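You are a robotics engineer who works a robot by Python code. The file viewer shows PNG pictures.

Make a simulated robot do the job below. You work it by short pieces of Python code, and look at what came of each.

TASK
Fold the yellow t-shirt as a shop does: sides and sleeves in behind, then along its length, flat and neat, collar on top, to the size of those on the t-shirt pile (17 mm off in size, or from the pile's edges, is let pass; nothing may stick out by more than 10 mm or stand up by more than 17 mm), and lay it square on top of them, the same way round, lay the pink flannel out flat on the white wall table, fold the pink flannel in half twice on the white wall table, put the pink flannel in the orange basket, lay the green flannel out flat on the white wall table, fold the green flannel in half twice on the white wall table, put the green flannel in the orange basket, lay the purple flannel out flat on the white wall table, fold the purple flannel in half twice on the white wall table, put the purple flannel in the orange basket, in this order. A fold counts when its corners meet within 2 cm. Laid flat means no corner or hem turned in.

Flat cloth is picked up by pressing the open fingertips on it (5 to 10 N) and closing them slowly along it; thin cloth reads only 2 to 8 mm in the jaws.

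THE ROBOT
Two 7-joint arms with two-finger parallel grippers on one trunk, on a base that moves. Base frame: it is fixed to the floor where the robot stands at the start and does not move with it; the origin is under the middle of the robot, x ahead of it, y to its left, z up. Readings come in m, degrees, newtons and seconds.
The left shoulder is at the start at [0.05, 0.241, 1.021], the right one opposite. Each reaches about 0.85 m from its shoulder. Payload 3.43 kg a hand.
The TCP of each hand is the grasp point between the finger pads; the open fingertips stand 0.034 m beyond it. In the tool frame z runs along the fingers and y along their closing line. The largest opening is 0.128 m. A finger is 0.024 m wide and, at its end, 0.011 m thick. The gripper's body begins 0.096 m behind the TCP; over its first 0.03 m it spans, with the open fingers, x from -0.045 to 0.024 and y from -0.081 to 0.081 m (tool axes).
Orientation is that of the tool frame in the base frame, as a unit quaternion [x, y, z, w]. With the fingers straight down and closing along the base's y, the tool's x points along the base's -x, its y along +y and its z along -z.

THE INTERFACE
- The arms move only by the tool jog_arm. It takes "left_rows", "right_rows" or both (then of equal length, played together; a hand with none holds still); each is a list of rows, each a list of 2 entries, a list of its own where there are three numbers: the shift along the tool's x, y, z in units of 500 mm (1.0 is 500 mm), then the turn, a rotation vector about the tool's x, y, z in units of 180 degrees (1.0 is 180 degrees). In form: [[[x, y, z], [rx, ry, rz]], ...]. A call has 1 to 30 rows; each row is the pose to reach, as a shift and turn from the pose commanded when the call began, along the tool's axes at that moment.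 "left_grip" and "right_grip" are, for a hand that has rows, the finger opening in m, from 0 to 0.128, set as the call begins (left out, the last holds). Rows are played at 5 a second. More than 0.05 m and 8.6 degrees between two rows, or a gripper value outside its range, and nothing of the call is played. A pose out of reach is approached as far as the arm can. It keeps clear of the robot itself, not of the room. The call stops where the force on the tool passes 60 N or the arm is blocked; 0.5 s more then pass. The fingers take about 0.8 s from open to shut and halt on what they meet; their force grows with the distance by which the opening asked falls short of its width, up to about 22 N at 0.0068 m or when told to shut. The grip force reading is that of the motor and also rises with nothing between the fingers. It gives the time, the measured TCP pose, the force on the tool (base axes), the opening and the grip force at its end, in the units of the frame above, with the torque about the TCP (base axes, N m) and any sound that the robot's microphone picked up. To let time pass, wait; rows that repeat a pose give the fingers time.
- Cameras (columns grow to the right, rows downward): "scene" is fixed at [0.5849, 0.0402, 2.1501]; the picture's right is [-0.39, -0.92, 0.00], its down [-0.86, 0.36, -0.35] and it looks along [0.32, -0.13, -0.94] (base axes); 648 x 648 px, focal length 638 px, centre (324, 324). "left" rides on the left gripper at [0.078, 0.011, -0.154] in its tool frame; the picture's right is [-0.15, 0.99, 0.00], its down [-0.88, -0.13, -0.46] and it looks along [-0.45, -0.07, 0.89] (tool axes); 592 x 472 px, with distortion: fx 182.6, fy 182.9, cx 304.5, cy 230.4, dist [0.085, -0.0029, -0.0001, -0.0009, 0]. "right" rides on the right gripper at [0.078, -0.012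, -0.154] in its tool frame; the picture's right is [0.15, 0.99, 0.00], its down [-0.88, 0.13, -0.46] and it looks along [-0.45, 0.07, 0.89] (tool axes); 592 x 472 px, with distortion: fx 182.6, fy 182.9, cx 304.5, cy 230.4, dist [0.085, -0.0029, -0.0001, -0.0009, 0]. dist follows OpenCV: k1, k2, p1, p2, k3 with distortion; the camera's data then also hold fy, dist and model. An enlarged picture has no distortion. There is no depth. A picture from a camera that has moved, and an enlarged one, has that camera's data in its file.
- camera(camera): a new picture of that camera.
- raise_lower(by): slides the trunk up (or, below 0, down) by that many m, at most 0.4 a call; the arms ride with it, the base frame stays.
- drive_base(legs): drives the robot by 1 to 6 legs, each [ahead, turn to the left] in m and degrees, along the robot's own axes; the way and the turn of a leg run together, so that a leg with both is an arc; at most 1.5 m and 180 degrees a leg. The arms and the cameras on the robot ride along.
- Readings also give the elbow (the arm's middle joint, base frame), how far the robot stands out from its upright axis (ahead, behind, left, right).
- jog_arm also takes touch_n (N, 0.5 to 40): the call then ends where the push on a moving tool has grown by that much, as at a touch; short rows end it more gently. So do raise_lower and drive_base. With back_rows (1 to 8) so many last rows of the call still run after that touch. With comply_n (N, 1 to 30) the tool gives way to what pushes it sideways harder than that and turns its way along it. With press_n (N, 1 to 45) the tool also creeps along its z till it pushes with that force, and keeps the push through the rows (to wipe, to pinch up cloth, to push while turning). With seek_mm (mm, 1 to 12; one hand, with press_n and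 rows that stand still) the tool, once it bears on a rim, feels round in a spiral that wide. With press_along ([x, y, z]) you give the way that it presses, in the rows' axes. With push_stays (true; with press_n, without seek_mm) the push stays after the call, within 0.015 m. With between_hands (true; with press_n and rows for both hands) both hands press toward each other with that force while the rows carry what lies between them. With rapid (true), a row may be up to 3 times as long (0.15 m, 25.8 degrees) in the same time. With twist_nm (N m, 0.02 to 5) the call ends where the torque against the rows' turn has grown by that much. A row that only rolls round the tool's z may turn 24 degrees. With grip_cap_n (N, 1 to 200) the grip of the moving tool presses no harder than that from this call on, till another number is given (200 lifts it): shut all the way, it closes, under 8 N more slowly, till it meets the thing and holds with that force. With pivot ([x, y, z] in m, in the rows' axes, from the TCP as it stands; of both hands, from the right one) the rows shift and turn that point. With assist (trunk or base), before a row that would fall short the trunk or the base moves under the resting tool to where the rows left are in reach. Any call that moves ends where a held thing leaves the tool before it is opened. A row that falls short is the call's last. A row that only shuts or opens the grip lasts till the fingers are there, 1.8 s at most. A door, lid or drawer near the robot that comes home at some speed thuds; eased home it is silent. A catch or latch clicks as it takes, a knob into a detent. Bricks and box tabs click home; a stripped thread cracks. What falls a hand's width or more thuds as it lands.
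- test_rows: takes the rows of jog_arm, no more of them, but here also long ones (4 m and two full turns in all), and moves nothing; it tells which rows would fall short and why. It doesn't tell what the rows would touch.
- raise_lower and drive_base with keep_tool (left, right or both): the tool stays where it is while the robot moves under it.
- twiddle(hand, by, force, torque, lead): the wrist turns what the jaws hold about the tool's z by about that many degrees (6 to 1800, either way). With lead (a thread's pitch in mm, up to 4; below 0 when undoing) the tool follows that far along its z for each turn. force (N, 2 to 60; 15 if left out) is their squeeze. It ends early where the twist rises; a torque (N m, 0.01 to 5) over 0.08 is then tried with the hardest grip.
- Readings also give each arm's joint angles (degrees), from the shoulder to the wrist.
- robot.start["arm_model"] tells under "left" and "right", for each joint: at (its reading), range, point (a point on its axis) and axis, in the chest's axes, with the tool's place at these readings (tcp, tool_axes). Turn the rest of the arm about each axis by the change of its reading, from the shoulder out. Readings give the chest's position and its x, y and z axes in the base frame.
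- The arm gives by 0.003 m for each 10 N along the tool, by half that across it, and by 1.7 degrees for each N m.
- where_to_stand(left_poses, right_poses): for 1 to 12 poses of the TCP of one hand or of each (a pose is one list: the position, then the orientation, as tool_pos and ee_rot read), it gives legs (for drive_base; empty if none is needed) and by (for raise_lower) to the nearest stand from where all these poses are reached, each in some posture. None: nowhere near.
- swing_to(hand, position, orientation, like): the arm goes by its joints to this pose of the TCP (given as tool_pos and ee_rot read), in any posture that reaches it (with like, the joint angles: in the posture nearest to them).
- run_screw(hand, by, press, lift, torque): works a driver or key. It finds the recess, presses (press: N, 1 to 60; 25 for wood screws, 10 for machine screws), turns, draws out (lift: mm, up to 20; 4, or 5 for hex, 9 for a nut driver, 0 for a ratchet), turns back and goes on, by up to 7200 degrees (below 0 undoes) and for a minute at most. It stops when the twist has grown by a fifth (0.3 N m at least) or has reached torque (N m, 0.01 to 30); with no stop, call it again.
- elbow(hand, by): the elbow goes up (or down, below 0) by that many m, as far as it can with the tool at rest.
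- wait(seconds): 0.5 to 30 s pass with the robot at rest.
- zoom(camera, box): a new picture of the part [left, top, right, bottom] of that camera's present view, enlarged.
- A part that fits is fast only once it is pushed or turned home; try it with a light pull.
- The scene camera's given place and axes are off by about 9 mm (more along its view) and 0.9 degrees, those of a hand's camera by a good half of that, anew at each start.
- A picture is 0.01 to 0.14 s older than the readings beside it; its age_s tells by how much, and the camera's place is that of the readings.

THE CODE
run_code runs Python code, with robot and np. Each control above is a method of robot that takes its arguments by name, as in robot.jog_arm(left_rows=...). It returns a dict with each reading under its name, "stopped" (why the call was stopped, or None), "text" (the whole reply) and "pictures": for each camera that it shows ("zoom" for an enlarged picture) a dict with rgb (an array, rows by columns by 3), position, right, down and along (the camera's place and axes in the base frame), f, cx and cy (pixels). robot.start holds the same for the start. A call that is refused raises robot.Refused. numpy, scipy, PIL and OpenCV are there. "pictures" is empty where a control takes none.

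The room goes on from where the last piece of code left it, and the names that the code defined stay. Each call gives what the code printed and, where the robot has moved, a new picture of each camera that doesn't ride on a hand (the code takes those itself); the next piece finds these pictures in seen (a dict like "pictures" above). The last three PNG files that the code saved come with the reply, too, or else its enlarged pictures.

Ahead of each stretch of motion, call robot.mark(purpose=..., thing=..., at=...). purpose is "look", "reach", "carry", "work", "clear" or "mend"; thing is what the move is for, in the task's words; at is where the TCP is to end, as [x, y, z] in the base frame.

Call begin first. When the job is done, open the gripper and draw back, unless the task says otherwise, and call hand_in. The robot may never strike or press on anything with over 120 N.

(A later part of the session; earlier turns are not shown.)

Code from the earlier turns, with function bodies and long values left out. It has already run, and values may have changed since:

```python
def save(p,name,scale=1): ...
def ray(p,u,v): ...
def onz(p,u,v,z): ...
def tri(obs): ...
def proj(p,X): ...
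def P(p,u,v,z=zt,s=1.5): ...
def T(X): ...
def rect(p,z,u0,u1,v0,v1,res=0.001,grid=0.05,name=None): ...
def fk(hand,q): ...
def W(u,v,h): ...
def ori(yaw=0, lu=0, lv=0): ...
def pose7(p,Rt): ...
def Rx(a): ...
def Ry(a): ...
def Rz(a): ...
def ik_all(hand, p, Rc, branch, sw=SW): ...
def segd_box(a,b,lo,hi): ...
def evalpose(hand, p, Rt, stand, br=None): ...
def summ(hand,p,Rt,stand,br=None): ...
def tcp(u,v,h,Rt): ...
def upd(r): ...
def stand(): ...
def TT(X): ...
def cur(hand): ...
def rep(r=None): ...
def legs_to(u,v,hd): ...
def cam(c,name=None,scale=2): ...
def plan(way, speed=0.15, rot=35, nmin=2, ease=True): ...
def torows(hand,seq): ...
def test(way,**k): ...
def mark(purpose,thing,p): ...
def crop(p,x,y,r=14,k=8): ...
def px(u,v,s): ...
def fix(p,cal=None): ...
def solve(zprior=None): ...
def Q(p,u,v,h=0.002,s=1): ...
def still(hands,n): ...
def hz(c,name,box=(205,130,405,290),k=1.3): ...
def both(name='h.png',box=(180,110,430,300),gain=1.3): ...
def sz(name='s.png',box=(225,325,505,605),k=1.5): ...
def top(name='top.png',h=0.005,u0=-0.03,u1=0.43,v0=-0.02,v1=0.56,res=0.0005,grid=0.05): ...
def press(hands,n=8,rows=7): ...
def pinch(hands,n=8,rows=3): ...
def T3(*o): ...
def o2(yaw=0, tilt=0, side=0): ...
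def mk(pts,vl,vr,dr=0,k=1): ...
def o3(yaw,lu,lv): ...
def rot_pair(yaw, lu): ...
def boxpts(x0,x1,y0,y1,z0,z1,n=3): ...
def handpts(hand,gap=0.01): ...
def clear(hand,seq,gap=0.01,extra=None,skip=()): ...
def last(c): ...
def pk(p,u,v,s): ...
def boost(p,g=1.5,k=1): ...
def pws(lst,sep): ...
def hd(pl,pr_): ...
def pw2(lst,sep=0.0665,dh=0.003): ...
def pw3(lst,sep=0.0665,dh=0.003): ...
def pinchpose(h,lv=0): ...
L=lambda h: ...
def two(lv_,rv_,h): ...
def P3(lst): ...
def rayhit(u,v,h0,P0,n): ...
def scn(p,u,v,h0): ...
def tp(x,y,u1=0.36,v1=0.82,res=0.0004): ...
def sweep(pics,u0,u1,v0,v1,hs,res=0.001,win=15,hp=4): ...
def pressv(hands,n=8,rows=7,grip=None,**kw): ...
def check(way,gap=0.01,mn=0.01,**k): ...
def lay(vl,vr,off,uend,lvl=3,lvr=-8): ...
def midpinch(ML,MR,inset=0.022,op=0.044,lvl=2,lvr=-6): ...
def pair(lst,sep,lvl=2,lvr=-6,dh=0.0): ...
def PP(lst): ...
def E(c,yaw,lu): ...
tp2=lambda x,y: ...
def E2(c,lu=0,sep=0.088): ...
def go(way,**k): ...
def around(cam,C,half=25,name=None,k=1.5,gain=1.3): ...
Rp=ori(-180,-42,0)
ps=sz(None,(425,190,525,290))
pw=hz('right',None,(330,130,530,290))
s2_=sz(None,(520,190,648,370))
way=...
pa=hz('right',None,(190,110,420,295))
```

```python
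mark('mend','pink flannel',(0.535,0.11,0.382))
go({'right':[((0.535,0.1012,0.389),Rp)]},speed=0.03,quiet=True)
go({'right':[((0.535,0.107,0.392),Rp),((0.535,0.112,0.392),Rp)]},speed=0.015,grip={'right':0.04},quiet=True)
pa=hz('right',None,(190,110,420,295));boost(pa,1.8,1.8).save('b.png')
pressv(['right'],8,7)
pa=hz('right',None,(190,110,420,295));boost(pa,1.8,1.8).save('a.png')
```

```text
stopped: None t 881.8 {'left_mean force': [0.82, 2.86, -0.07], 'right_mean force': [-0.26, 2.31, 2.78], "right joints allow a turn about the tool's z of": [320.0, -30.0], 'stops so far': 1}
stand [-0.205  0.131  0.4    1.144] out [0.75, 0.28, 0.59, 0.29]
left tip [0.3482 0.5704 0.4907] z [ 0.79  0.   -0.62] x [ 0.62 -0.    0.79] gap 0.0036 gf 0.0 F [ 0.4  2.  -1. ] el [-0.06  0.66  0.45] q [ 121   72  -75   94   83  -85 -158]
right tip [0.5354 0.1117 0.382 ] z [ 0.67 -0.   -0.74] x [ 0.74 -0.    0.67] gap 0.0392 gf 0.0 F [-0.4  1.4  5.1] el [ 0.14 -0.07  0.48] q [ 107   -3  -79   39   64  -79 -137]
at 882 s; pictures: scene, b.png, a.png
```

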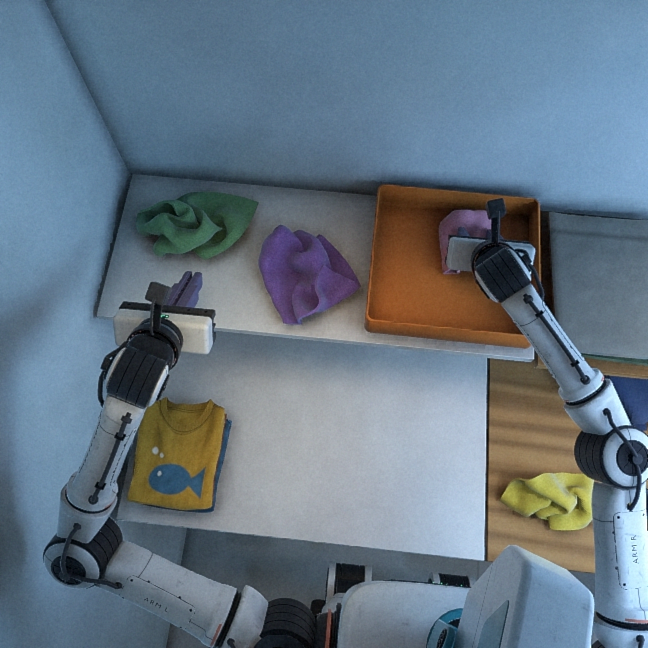

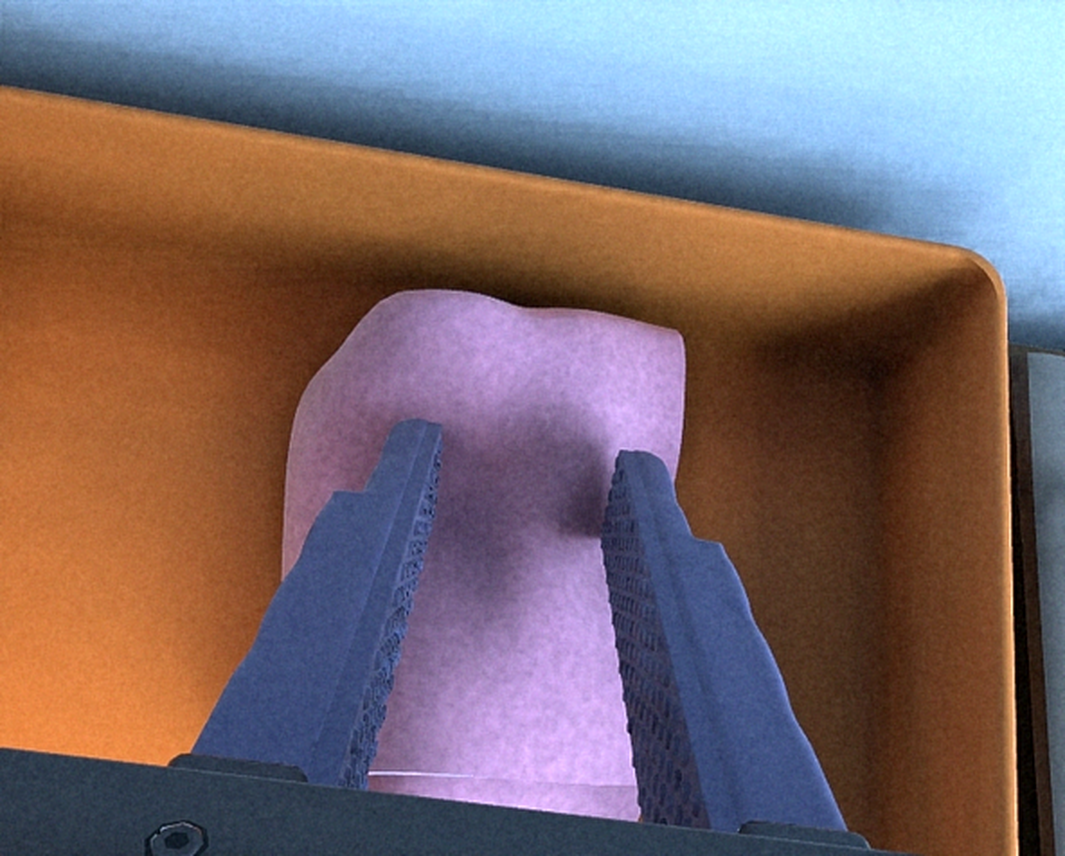

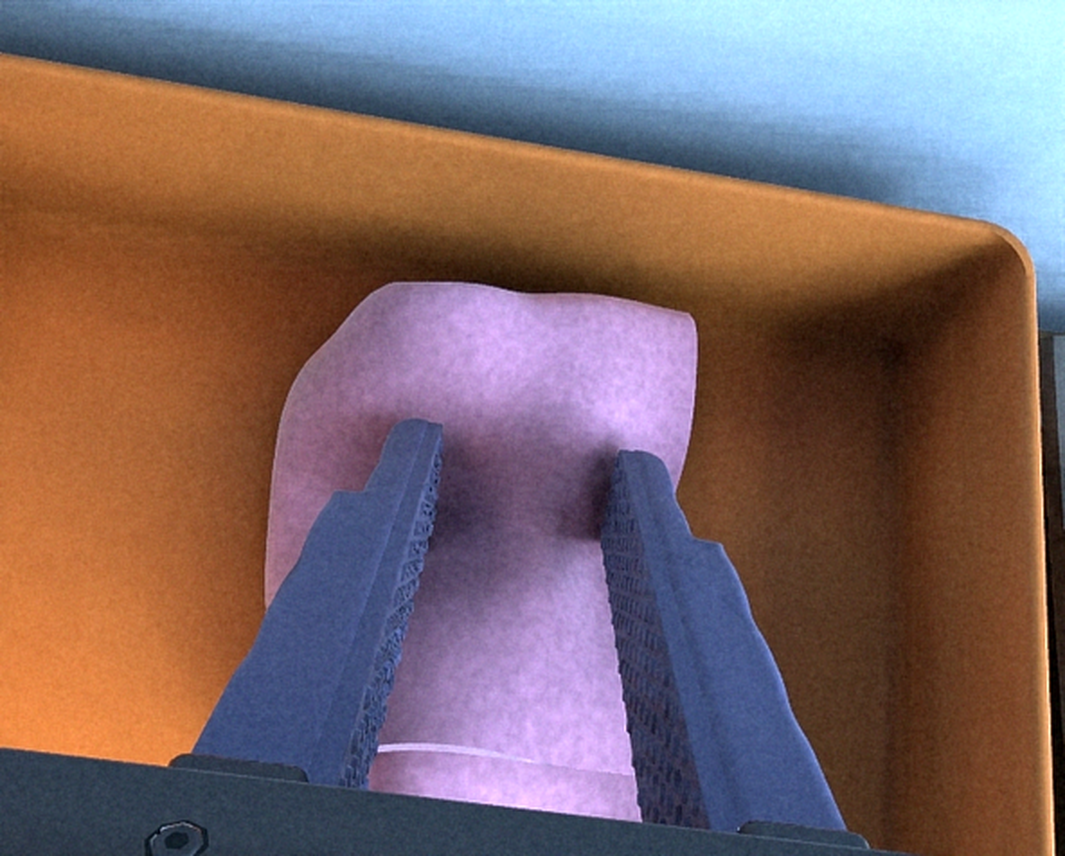

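```python
mark('mend','pink flannel',(0.577,0.118,0.415))
go({'right':[((0.533,0.112,0.402),Rp),((0.533,0.118,0.42),Rp)]},speed=0.06,quiet=True)
r=upd(robot.drive_base(legs=[[0.04,0]]));rep(r)
pa=hz('right',None,(190,110,420,295));boost(pa,1.8,1.8).save('a.png')
ps=sz(None,(425,190,525,290));ps['who']='scene';boost(ps,1.8,1.5).save('b.png')
```

```text
stopped: None t 884.8 {'stops so far': 1}
stand [-0.166  0.13   0.4    1.144] out [0.75, 0.28, 0.59, 0.3]
left tip [0.3882 0.5707 0.4907] z [ 0.79  0.   -0.61] x [0.62 0.   0.79] gap 0.0036 gf 0.0 F [-0.5  1.8  0.6] el [-0.02  0.66  0.45] q [ 121   72  -75   94   83  -85 -158]
right tip [0.5732 0.1182 0.4173] z [ 0.67 -0.   -0.75] x [ 0.75 -0.    0.67] gap 0.0394 gf 0.0 F [-0.9  1.   0.6] el [ 0.17 -0.04  0.5 ] q [ 111   -9  -76   28   66  -80 -143]
at 885 s; pictures: scene, a.png, b.png
```

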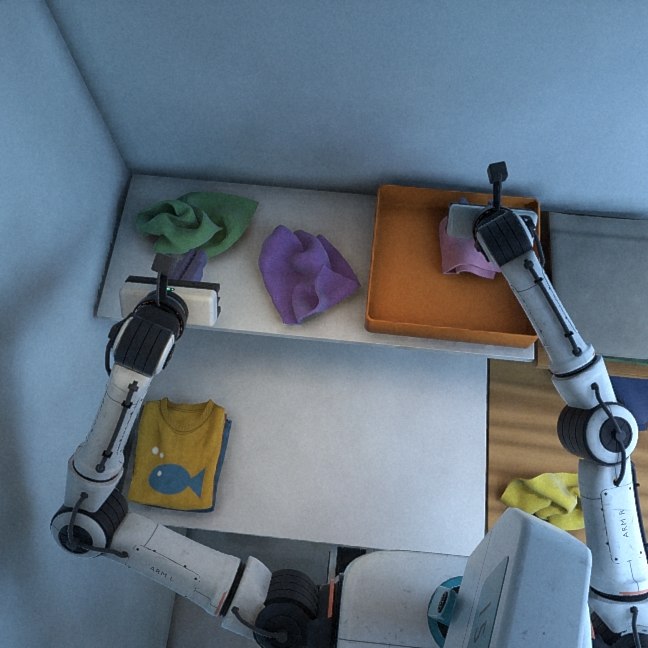

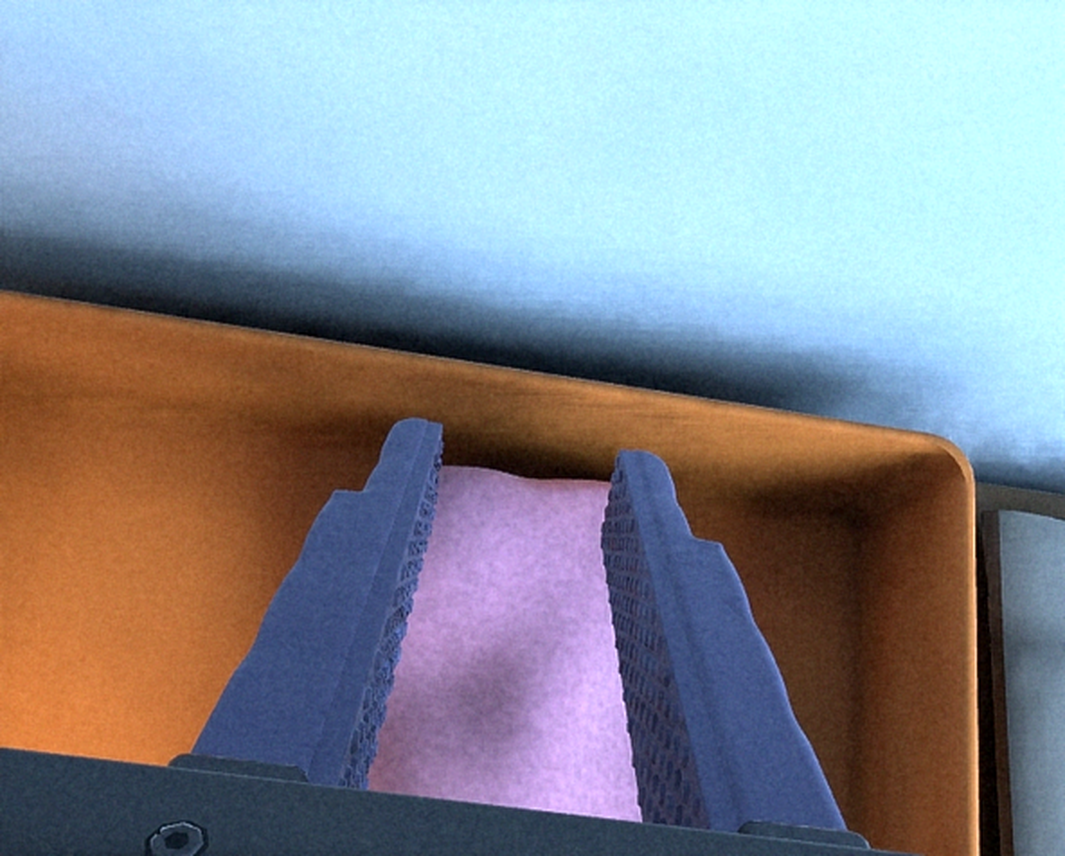

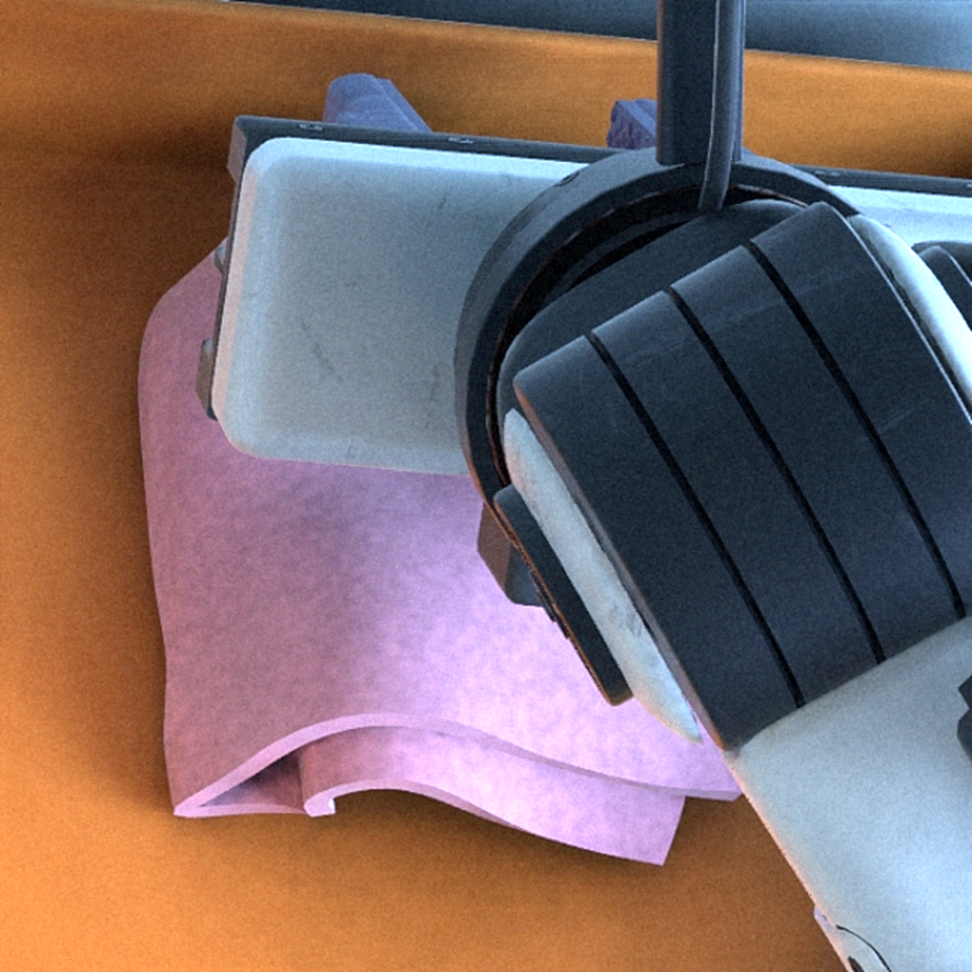

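```python
sp_=Q(pa,540,479,0.376,1.8);print(sp_)
ut=min(0.578,sp_[0]-0.011)
go({'right':[((ut,0.115,0.39),Rp)]},speed=0.04,grip={'right':0.05},quiet=True)
pressv(['right'],8,7)
pa=hz('right',None,(190,110,420,295));boost(pa,1.8,1.8).save('b.png')
pressv(['right'],8,3,grip=0.0)
pa=hz('right',None,(190,110,420,295));boost(pa,1.8,1.8).save('a.png')
```

```text
[0.5902 0.1134 0.376 ]
stopped: None t 888.1 {'left_mean force': [0.15, 2.53, 0.22], 'right_mean force': [-0.91, 2.18, 4.18], "right joints allow a turn about the tool's z of": [320.0, -30.0], 'stops so far': 1}
stand [-0.166  0.13   0.4    1.144] out [0.75, 0.28, 0.59, 0.3]
left tip [0.3881 0.5706 0.4908] z [ 0.79  0.   -0.61] x [0.62 0.   0.79] gap 0.0036 gf 0.0 F [-0.9  3.   0.6] el [-0.02  0.66  0.45] q [ 121   72  -75   94   83  -85 -158]
right tip [0.5783 0.1153 0.383 ] z [ 0.67  0.   -0.74] x [ 0.74 -0.01  0.67] gap 0.0506 gf 0.1 F [-1.3  2.   7.7] el [ 0.18 -0.07  0.48] q [ 107   -4  -78   37   63  -78 -138]
stopped: None t 890.0 {'left_mean force': [-0.26, 2.03, 0.72], 'right_mean force': [-0.48, 3.1, 6.19], "right joints allow a turn about the tool's z of": [320.0, -30.0], 'stops so far': 1}
stand [-0.166  0.13   0.4    1.144] out [0.75, 0.28, 0.59, 0.3]
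left tip [0.388  0.5707 0.4908] z [ 0.79  0.   -0.61] x [0.62 0.   0.79] gap 0.0036 gf 0.1 F [-1.   2.6  0.4] el [-0.02  0.66  0.45] q [ 121   72  -75   94   83  -85 -158]
right tip [0.578  0.1162 0.3804] z [ 0.67  0.   -0.74] x [0.74 0.   0.67] gap 0.0149 gf 21.2 F [-2.7  3.2  5.8] el [ 0.18 -0.07  0.48] q [ 106   -4  -77   38   63  -78 -138]
at 890 s; pictures: scene, b.png, a.png
```

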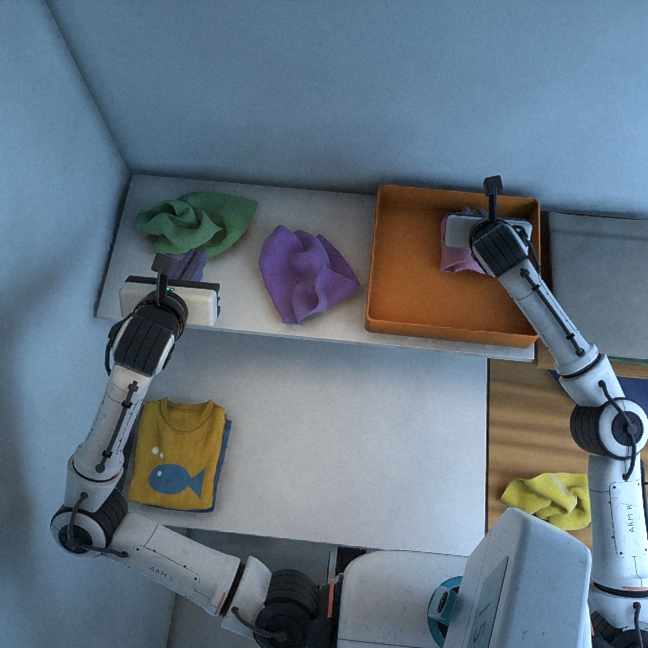

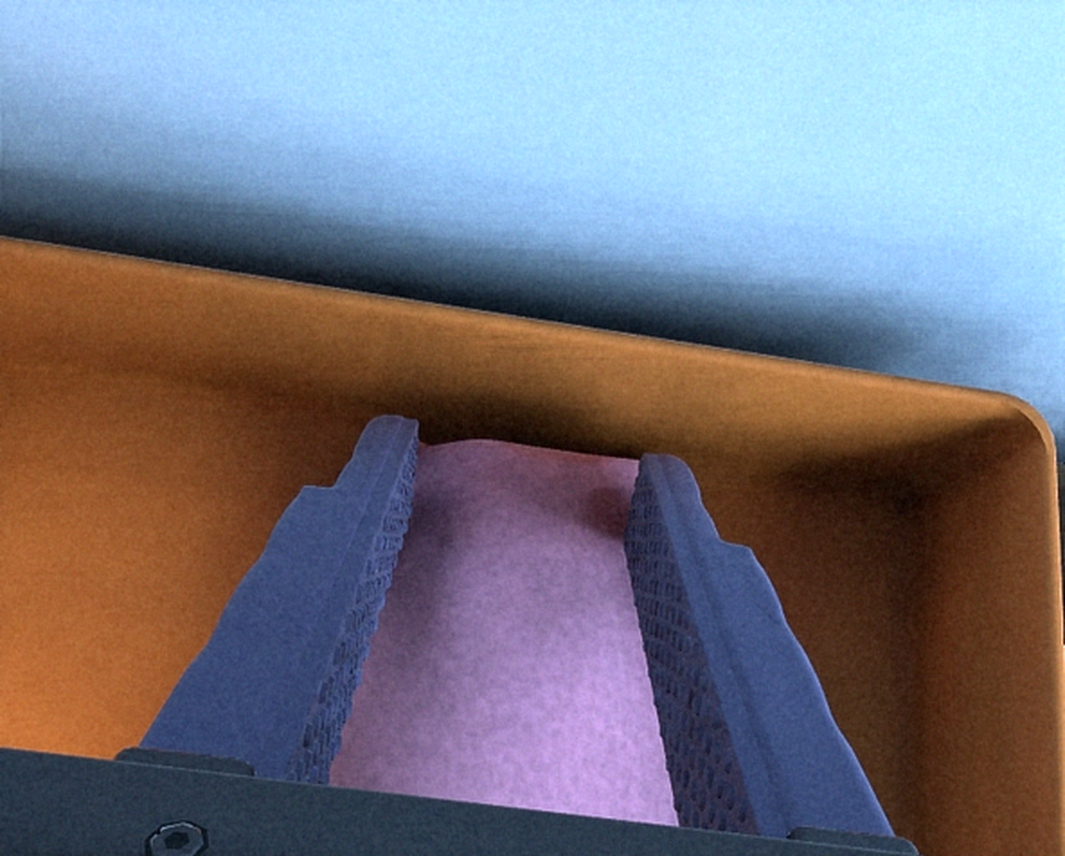

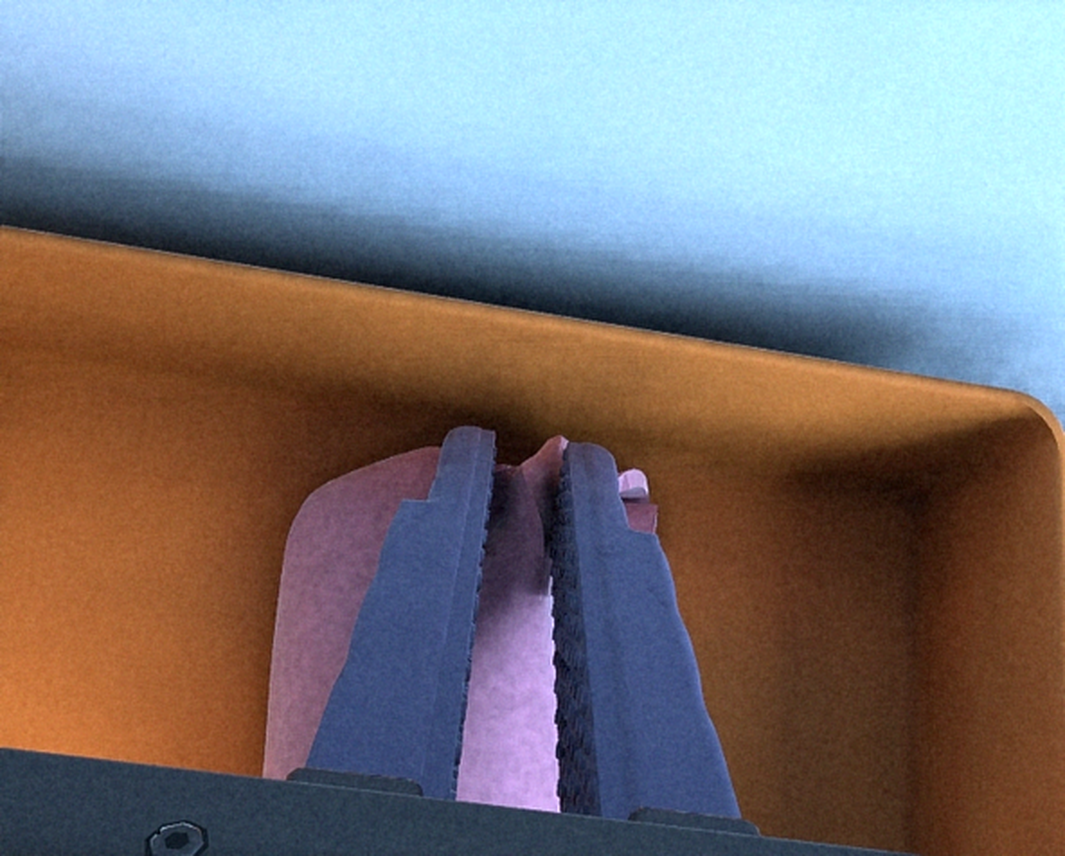

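```python
way={'right':[((0.572,0.116,0.42),Rp),((0.545,0.114,0.465),Rp),((0.495,0.11,0.50),Rp),((0.45,0.105,0.51),Rp)]}
if check(way,0.015,skip=('basket',)):
    mark('mend','pink flannel',(0.45,0.105,0.51))
    go(way,speed=[0.06,0.08,0.08,0.08],hold=2)
    pa=hz('right',None,(170,110,440,326));boost(pa,1.8,1.8).save('a.png')
    ps=sz(None,(425,200,545,320));ps['who']='scene';boost(ps,1.8,1.5).save('b.png')
```

```text
right {'shelf': (0.019, 'fing', 0), 'back': (0.021, 'fing', 0)}
hands 0.301 5 of 9
9 rows; every row is in reach
stopped: None t 893.6 {'left_mean force': [0.17, 1.81, -0.51], 'right_mean force': [-0.5, 1.46, 0.48], "right joints allow a turn about the tool's z of": [310.0, -40.0], 'stops so far': 1}
stand [-0.166  0.13   0.4    1.144] out [0.62, 0.28, 0.59, 0.32]
left tip [0.3888 0.5706 0.4905] z [ 0.79  0.   -0.61] x [0.62 0.   0.79] gap 0.0036 gf 0.2 F [-0.8  1.5 -0.2] el [-0.02  0.66  0.45] q [ 121   72  -75   94   83  -85 -158]
right tip [0.4514 0.1039 0.5063] z [ 0.66 -0.   -0.75] x [ 0.75 -0.01  0.66] gap 0.0131 gf 16.3 F [-1.2  1.5  0.4] el [ 0.16 -0.12  0.54] q [ 119    5  -71   61   70 -100 -127]
at 894 s; pictures: scene, a.png, b.png
```

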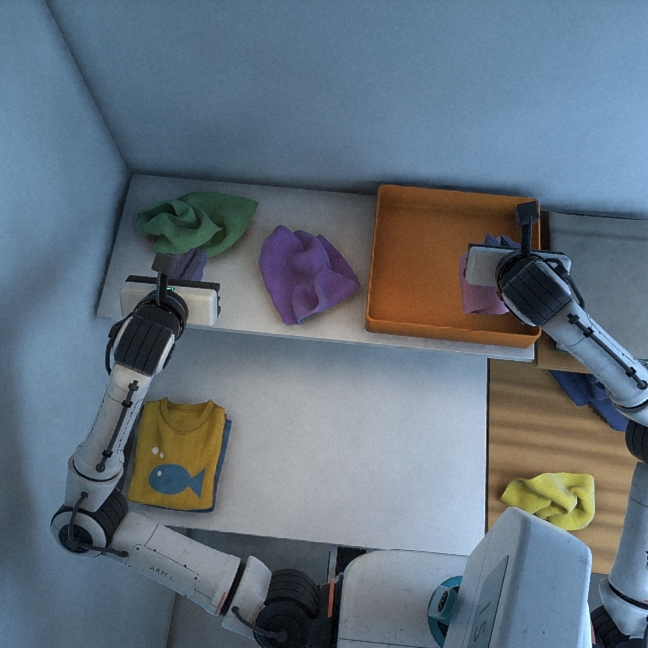

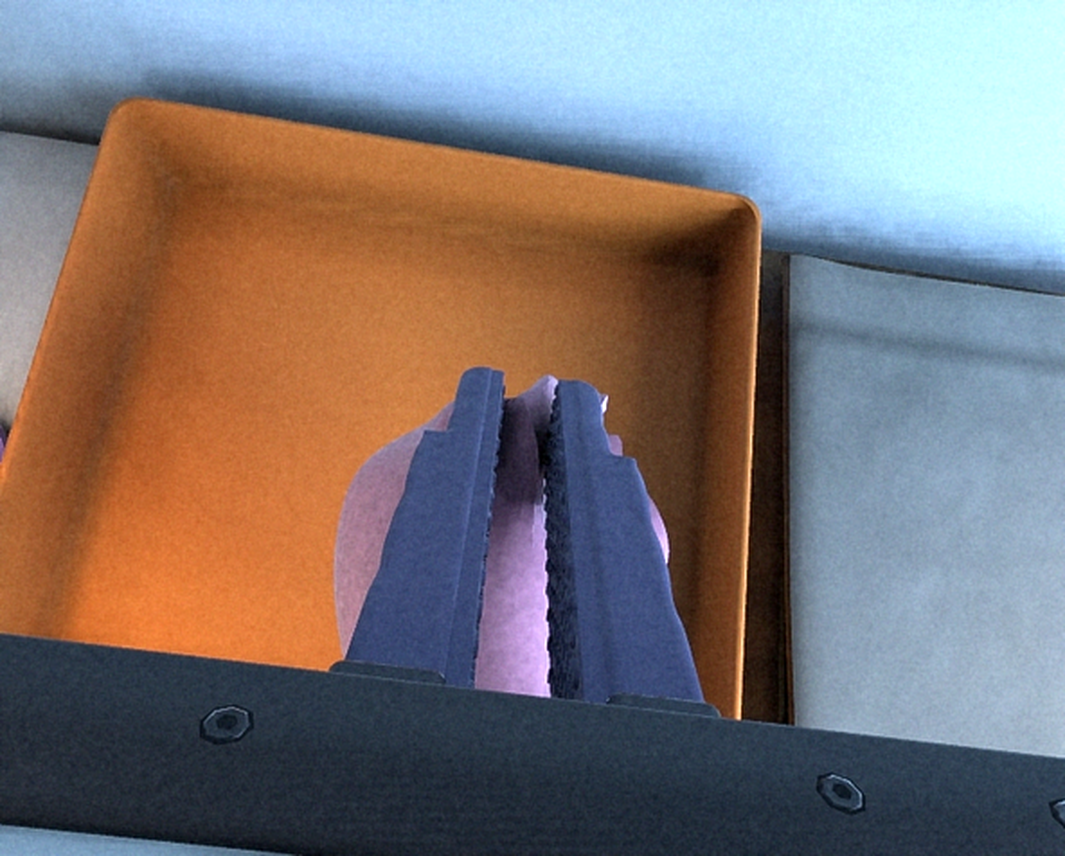

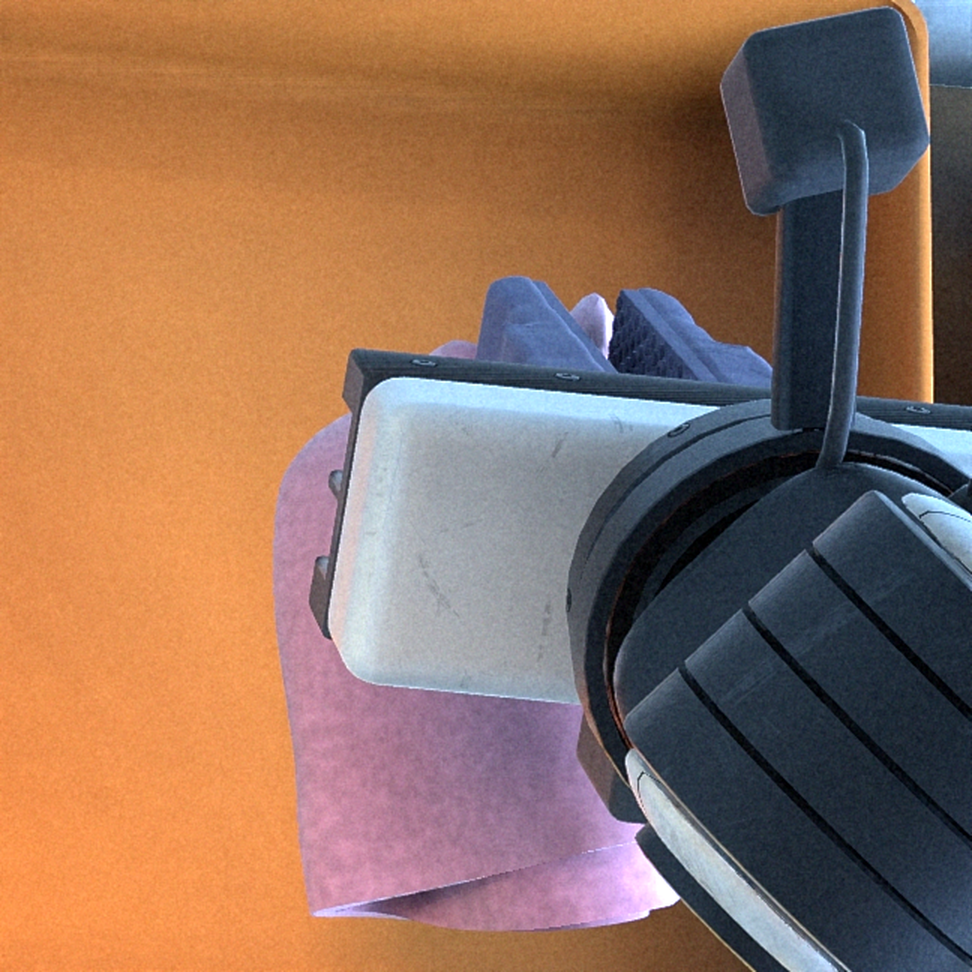

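```python
for a in(-30,-40):
    Rl=Rz(np.radians(a))@ori(195,-62,0)
    way={'left':[((0.40,0.50,0.50),Rl)]}
    ok=check(way,0.004)
    if ok: break
if ok:
    mark('look','pink flannel',(0.40,0.50,0.50))
    go(way,hold=1)
    bx=around('left',(0.42,0.12,0.45),45);print(bx)
    bx=[max(0,bx[0]),max(0,bx[1]),min(592,bx[2]),bx[3]]
    pc=hz('left',None,bx);boost(pc,2,2).save('c.png')
```

```text
left {}
hands 0.298 5 of 6
6 rows; every row is in reach
stopped: None t 895.8 {"left joints allow a turn about the tool's z of": [0.0, -340.0], 'stops so far': 1}
stand [-0.166  0.13   0.4    1.144] out [0.62, 0.28, 0.58, 0.32]
left tip [0.3999 0.5    0.5001] z [ 0.76 -0.44 -0.47] x [ 0.52 -0.    0.85] gap 0.0036 gf 0.0 F [-0.5  2.3 -1.6] el [0.03 0.65 0.38] q [  80   64  -23   89   92  -86 -172]
right tip [0.4513 0.1039 0.5062] z [ 0.67 -0.   -0.75] x [ 0.75 -0.    0.67] gap 0.0131 gf 16.6 F [-2.   1.7 -1.4] el [ 0.16 -0.12  0.54] q [ 120    5  -71   61   70 -100 -127]
[430, 120, 520, 210]
at 896 s; pictures: scene, c.png
```

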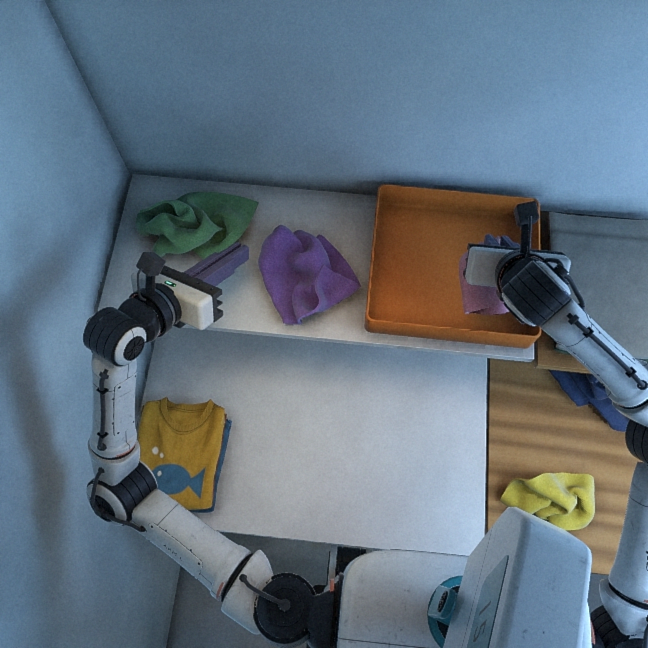

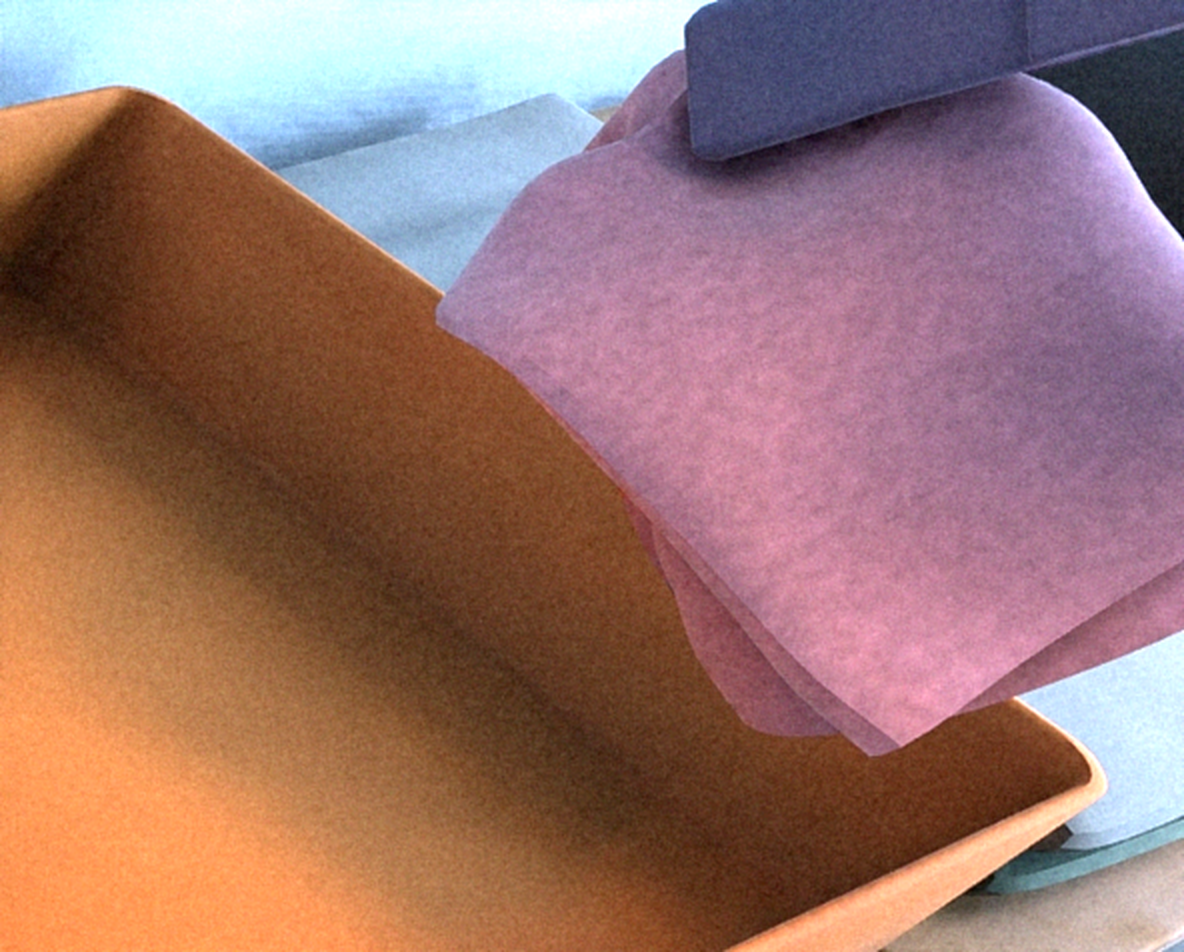

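```python
print('near-left',T3(pk(ps,313,912,1.5),pk(pc,902,747,2)))
print('far-left',T3(pk(ps,277,500,1.5),pk(pc,437,320,2)))
for v in(0.12,0.13,0.14):
    # bottom half's lowest point along its ray
    a=Q(pc,745,722,0.42,2);b_=Q(pc,745,722,0.40,2);t=(v-a[1])/(b_[1]-a[1]);print(v,a+t*(b_-a))
pc2=hz('left',None,(440,110,580,222));boost(pc2,2,2).save('c.png')
```

```text
near-left (array([0.3517, 0.1427, 0.4532]), [0.0013, 0.0013])
far-left (array([0.4431, 0.1557, 0.4672]), [0.0092, 0.0092])
0.12 [0.3752 0.12   0.4316]
0.13 [0.3734 0.13   0.4366]
0.14 [0.3716 0.14   0.4415]
at 896 s; pictures: c.png
```

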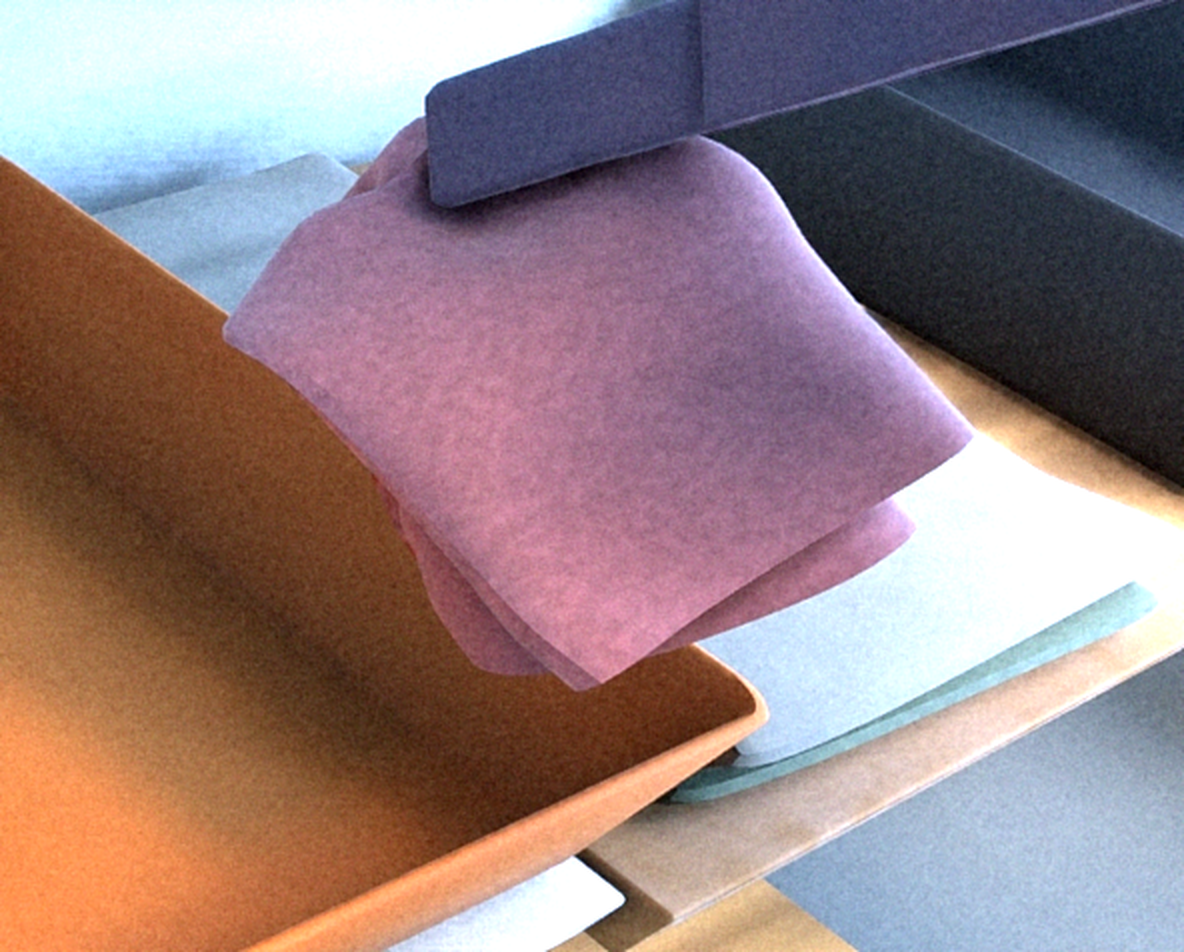

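```python
way={'right':[((0.478,0.15,0.49),Rp),((0.48,0.18,0.465),Rp),((0.485,0.15,0.443),Rp),((0.495,0.11,0.432),Rp),((0.505,0.062,0.424),Rp)]}
if check(way,0.015,skip=('basket',)):
    mark('mend','pink flannel',(0.505,0.062,0.424))
    go(way,speed=[0.1,0.08,0.06,0.06,0.06],hold=1)
    bx=around('left',(0.46,0.11,0.39),50);bx[1]+=10;bx[3]-=10
    pc=hz('left',None,bx);boost(pc,2,2).save('c.png')
    ps=sz(None,(425,200,545,320));ps['who']='scene';boost(ps,1.8,1.5).save('b.png')
```

```text
right {}
hands 0.23 3 of 10
10 rows; every row is in reach
stopped: None t 900.3 {"right joints allow a turn about the tool's z of": [330.0, -40.0], 'stops so far': 1}
stand [-0.166  0.13   0.4    1.144] out [0.68, 0.28, 0.58, 0.36]
left tip [0.3999 0.5    0.5001] z [ 0.76 -0.44 -0.47] x [ 0.52 -0.    0.85] gap 0.0036 gf 0.1 F [-1.   2.3 -1. ] el [0.03 0.65 0.38] q [  80   64  -24   89   92  -86 -172]
right tip [0.5049 0.0625 0.4235] z [ 0.66  0.   -0.75] x [0.75 0.   0.66] gap 0.0131 gf 16.3 F [-1.5  2.7  1. ] el [ 0.17 -0.16  0.49] q [ 109   13  -74   68   66  -91 -128]
at 901 s; pictures: scene, c.png, b.png
```

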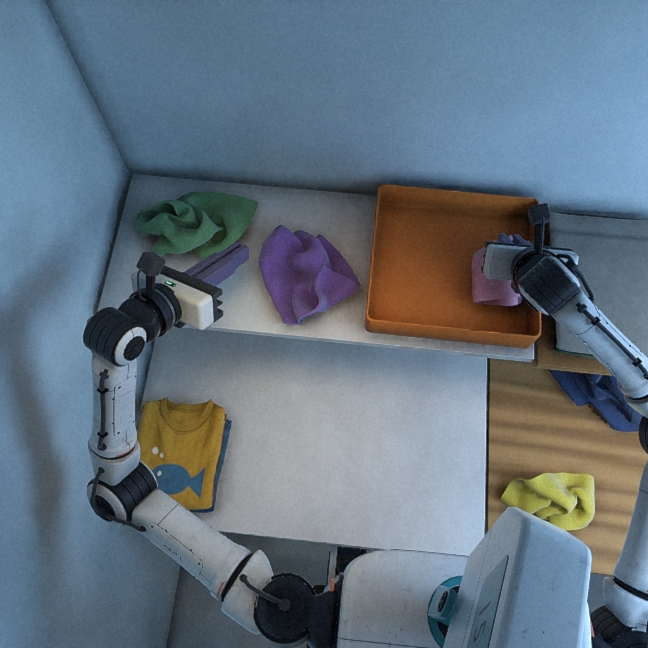

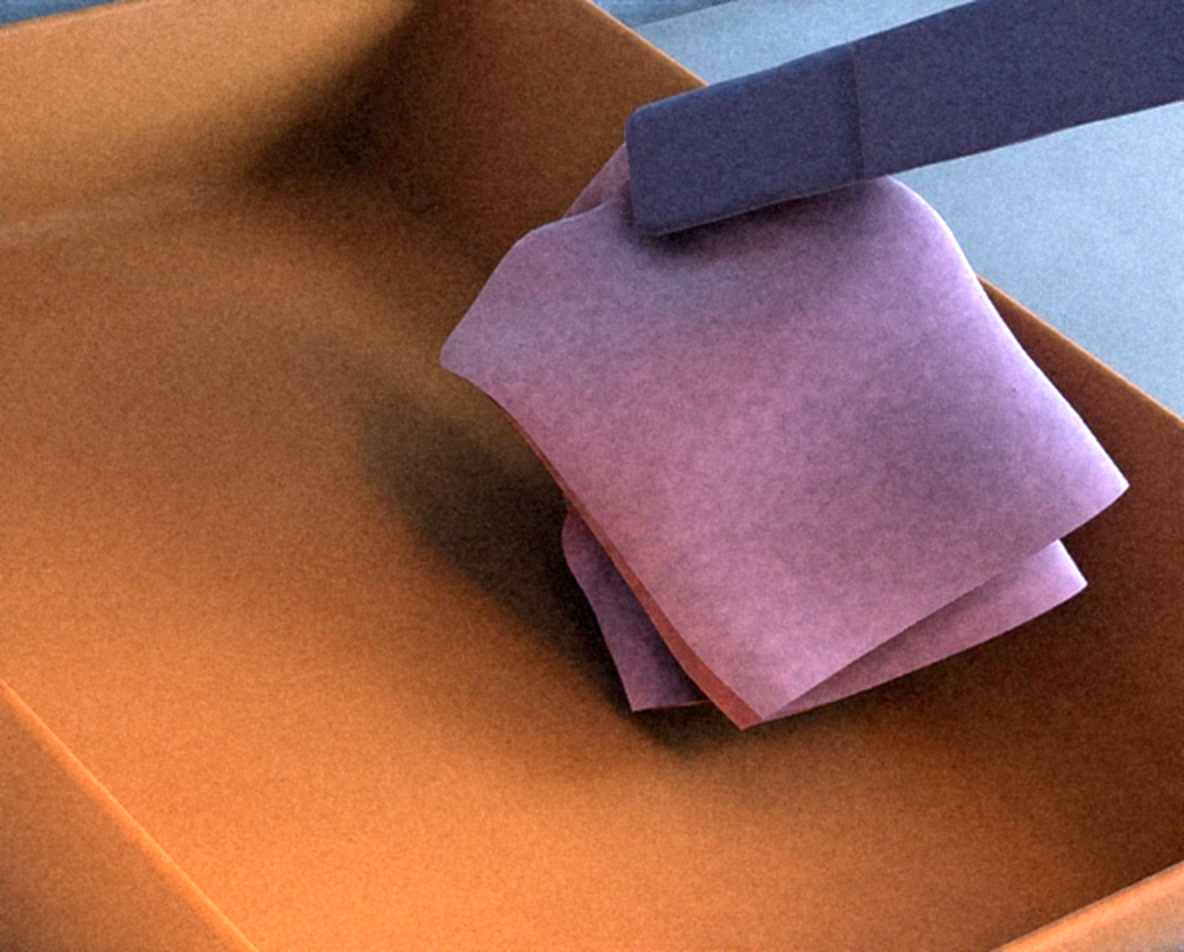

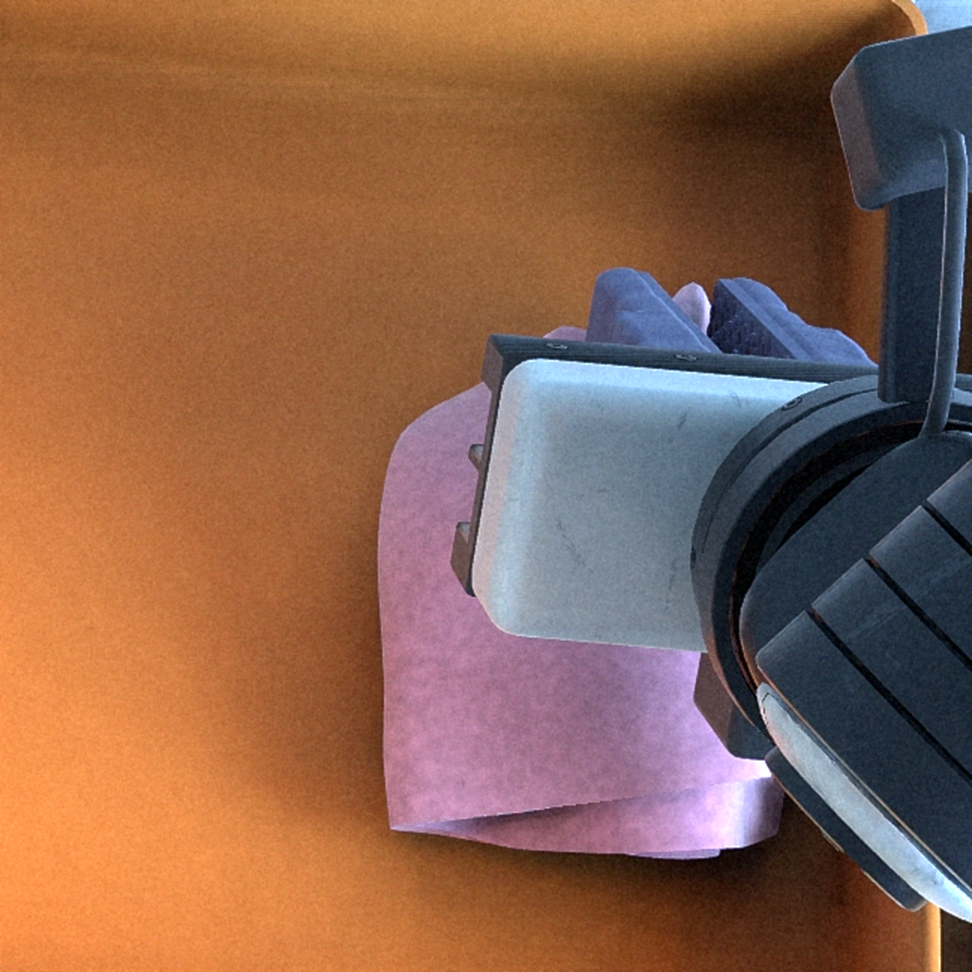

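```python
way={'right':[((0.518,0.078,0.412),Rp),((0.54,0.094,0.401),Rp),((0.562,0.099,0.391),Rp),((0.573,0.097,0.385),Rp)]}
if check(way,0.015,skip=('basket',)):
    mark('mend','pink flannel',(0.573,0.097,0.385))
    go(way,speed=0.045,hold=1)
    bx=around('left',(0.51,0.12,0.38),45);bx[1]+=9;bx[3]-=9
    pc=hz('left',None,bx);boost(pc,2,2).save('c.png')
    ps=sz(None,(425,190,535,300));ps['who']='scene';boost(ps,1.8,1.5).save('b.png')
    pa=hz('right',None,(190,140,420,325));boost(pa,1.8,1.8).save('a.png')
```

```text
right {'shelf': (0.015, 'fing', 5), 'back': (0.026, 'fing', 5)}
hands 0.304 4 of 6
6 rows; every row is in reach
stopped: None t 903.4 {"right joints allow a turn about the tool's z of": [320.0, -30.0], 'stops so far': 1}
stand [-0.166  0.13   0.4    1.144] out [0.74, 0.28, 0.58, 0.3]
left tip [0.3996 0.4999 0.5003] z [ 0.76 -0.44 -0.47] x [ 0.52 -0.    0.85] gap 0.0036 gf 0.0 F [-0.7  2.5 -1.9] el [0.03 0.65 0.38] q [  80   64  -24   89   92  -86 -172]
right tip [0.5724 0.0971 0.3863] z [ 0.67  0.   -0.74] x [0.74 0.   0.67] gap 0.0128 gf 16.1 F [-2.1  2.1  3. ] el [ 0.18 -0.09  0.48] q [ 106    1  -76   45   62  -80 -137]
at 904 s; pictures: scene, c.png, b.png, a.png
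```

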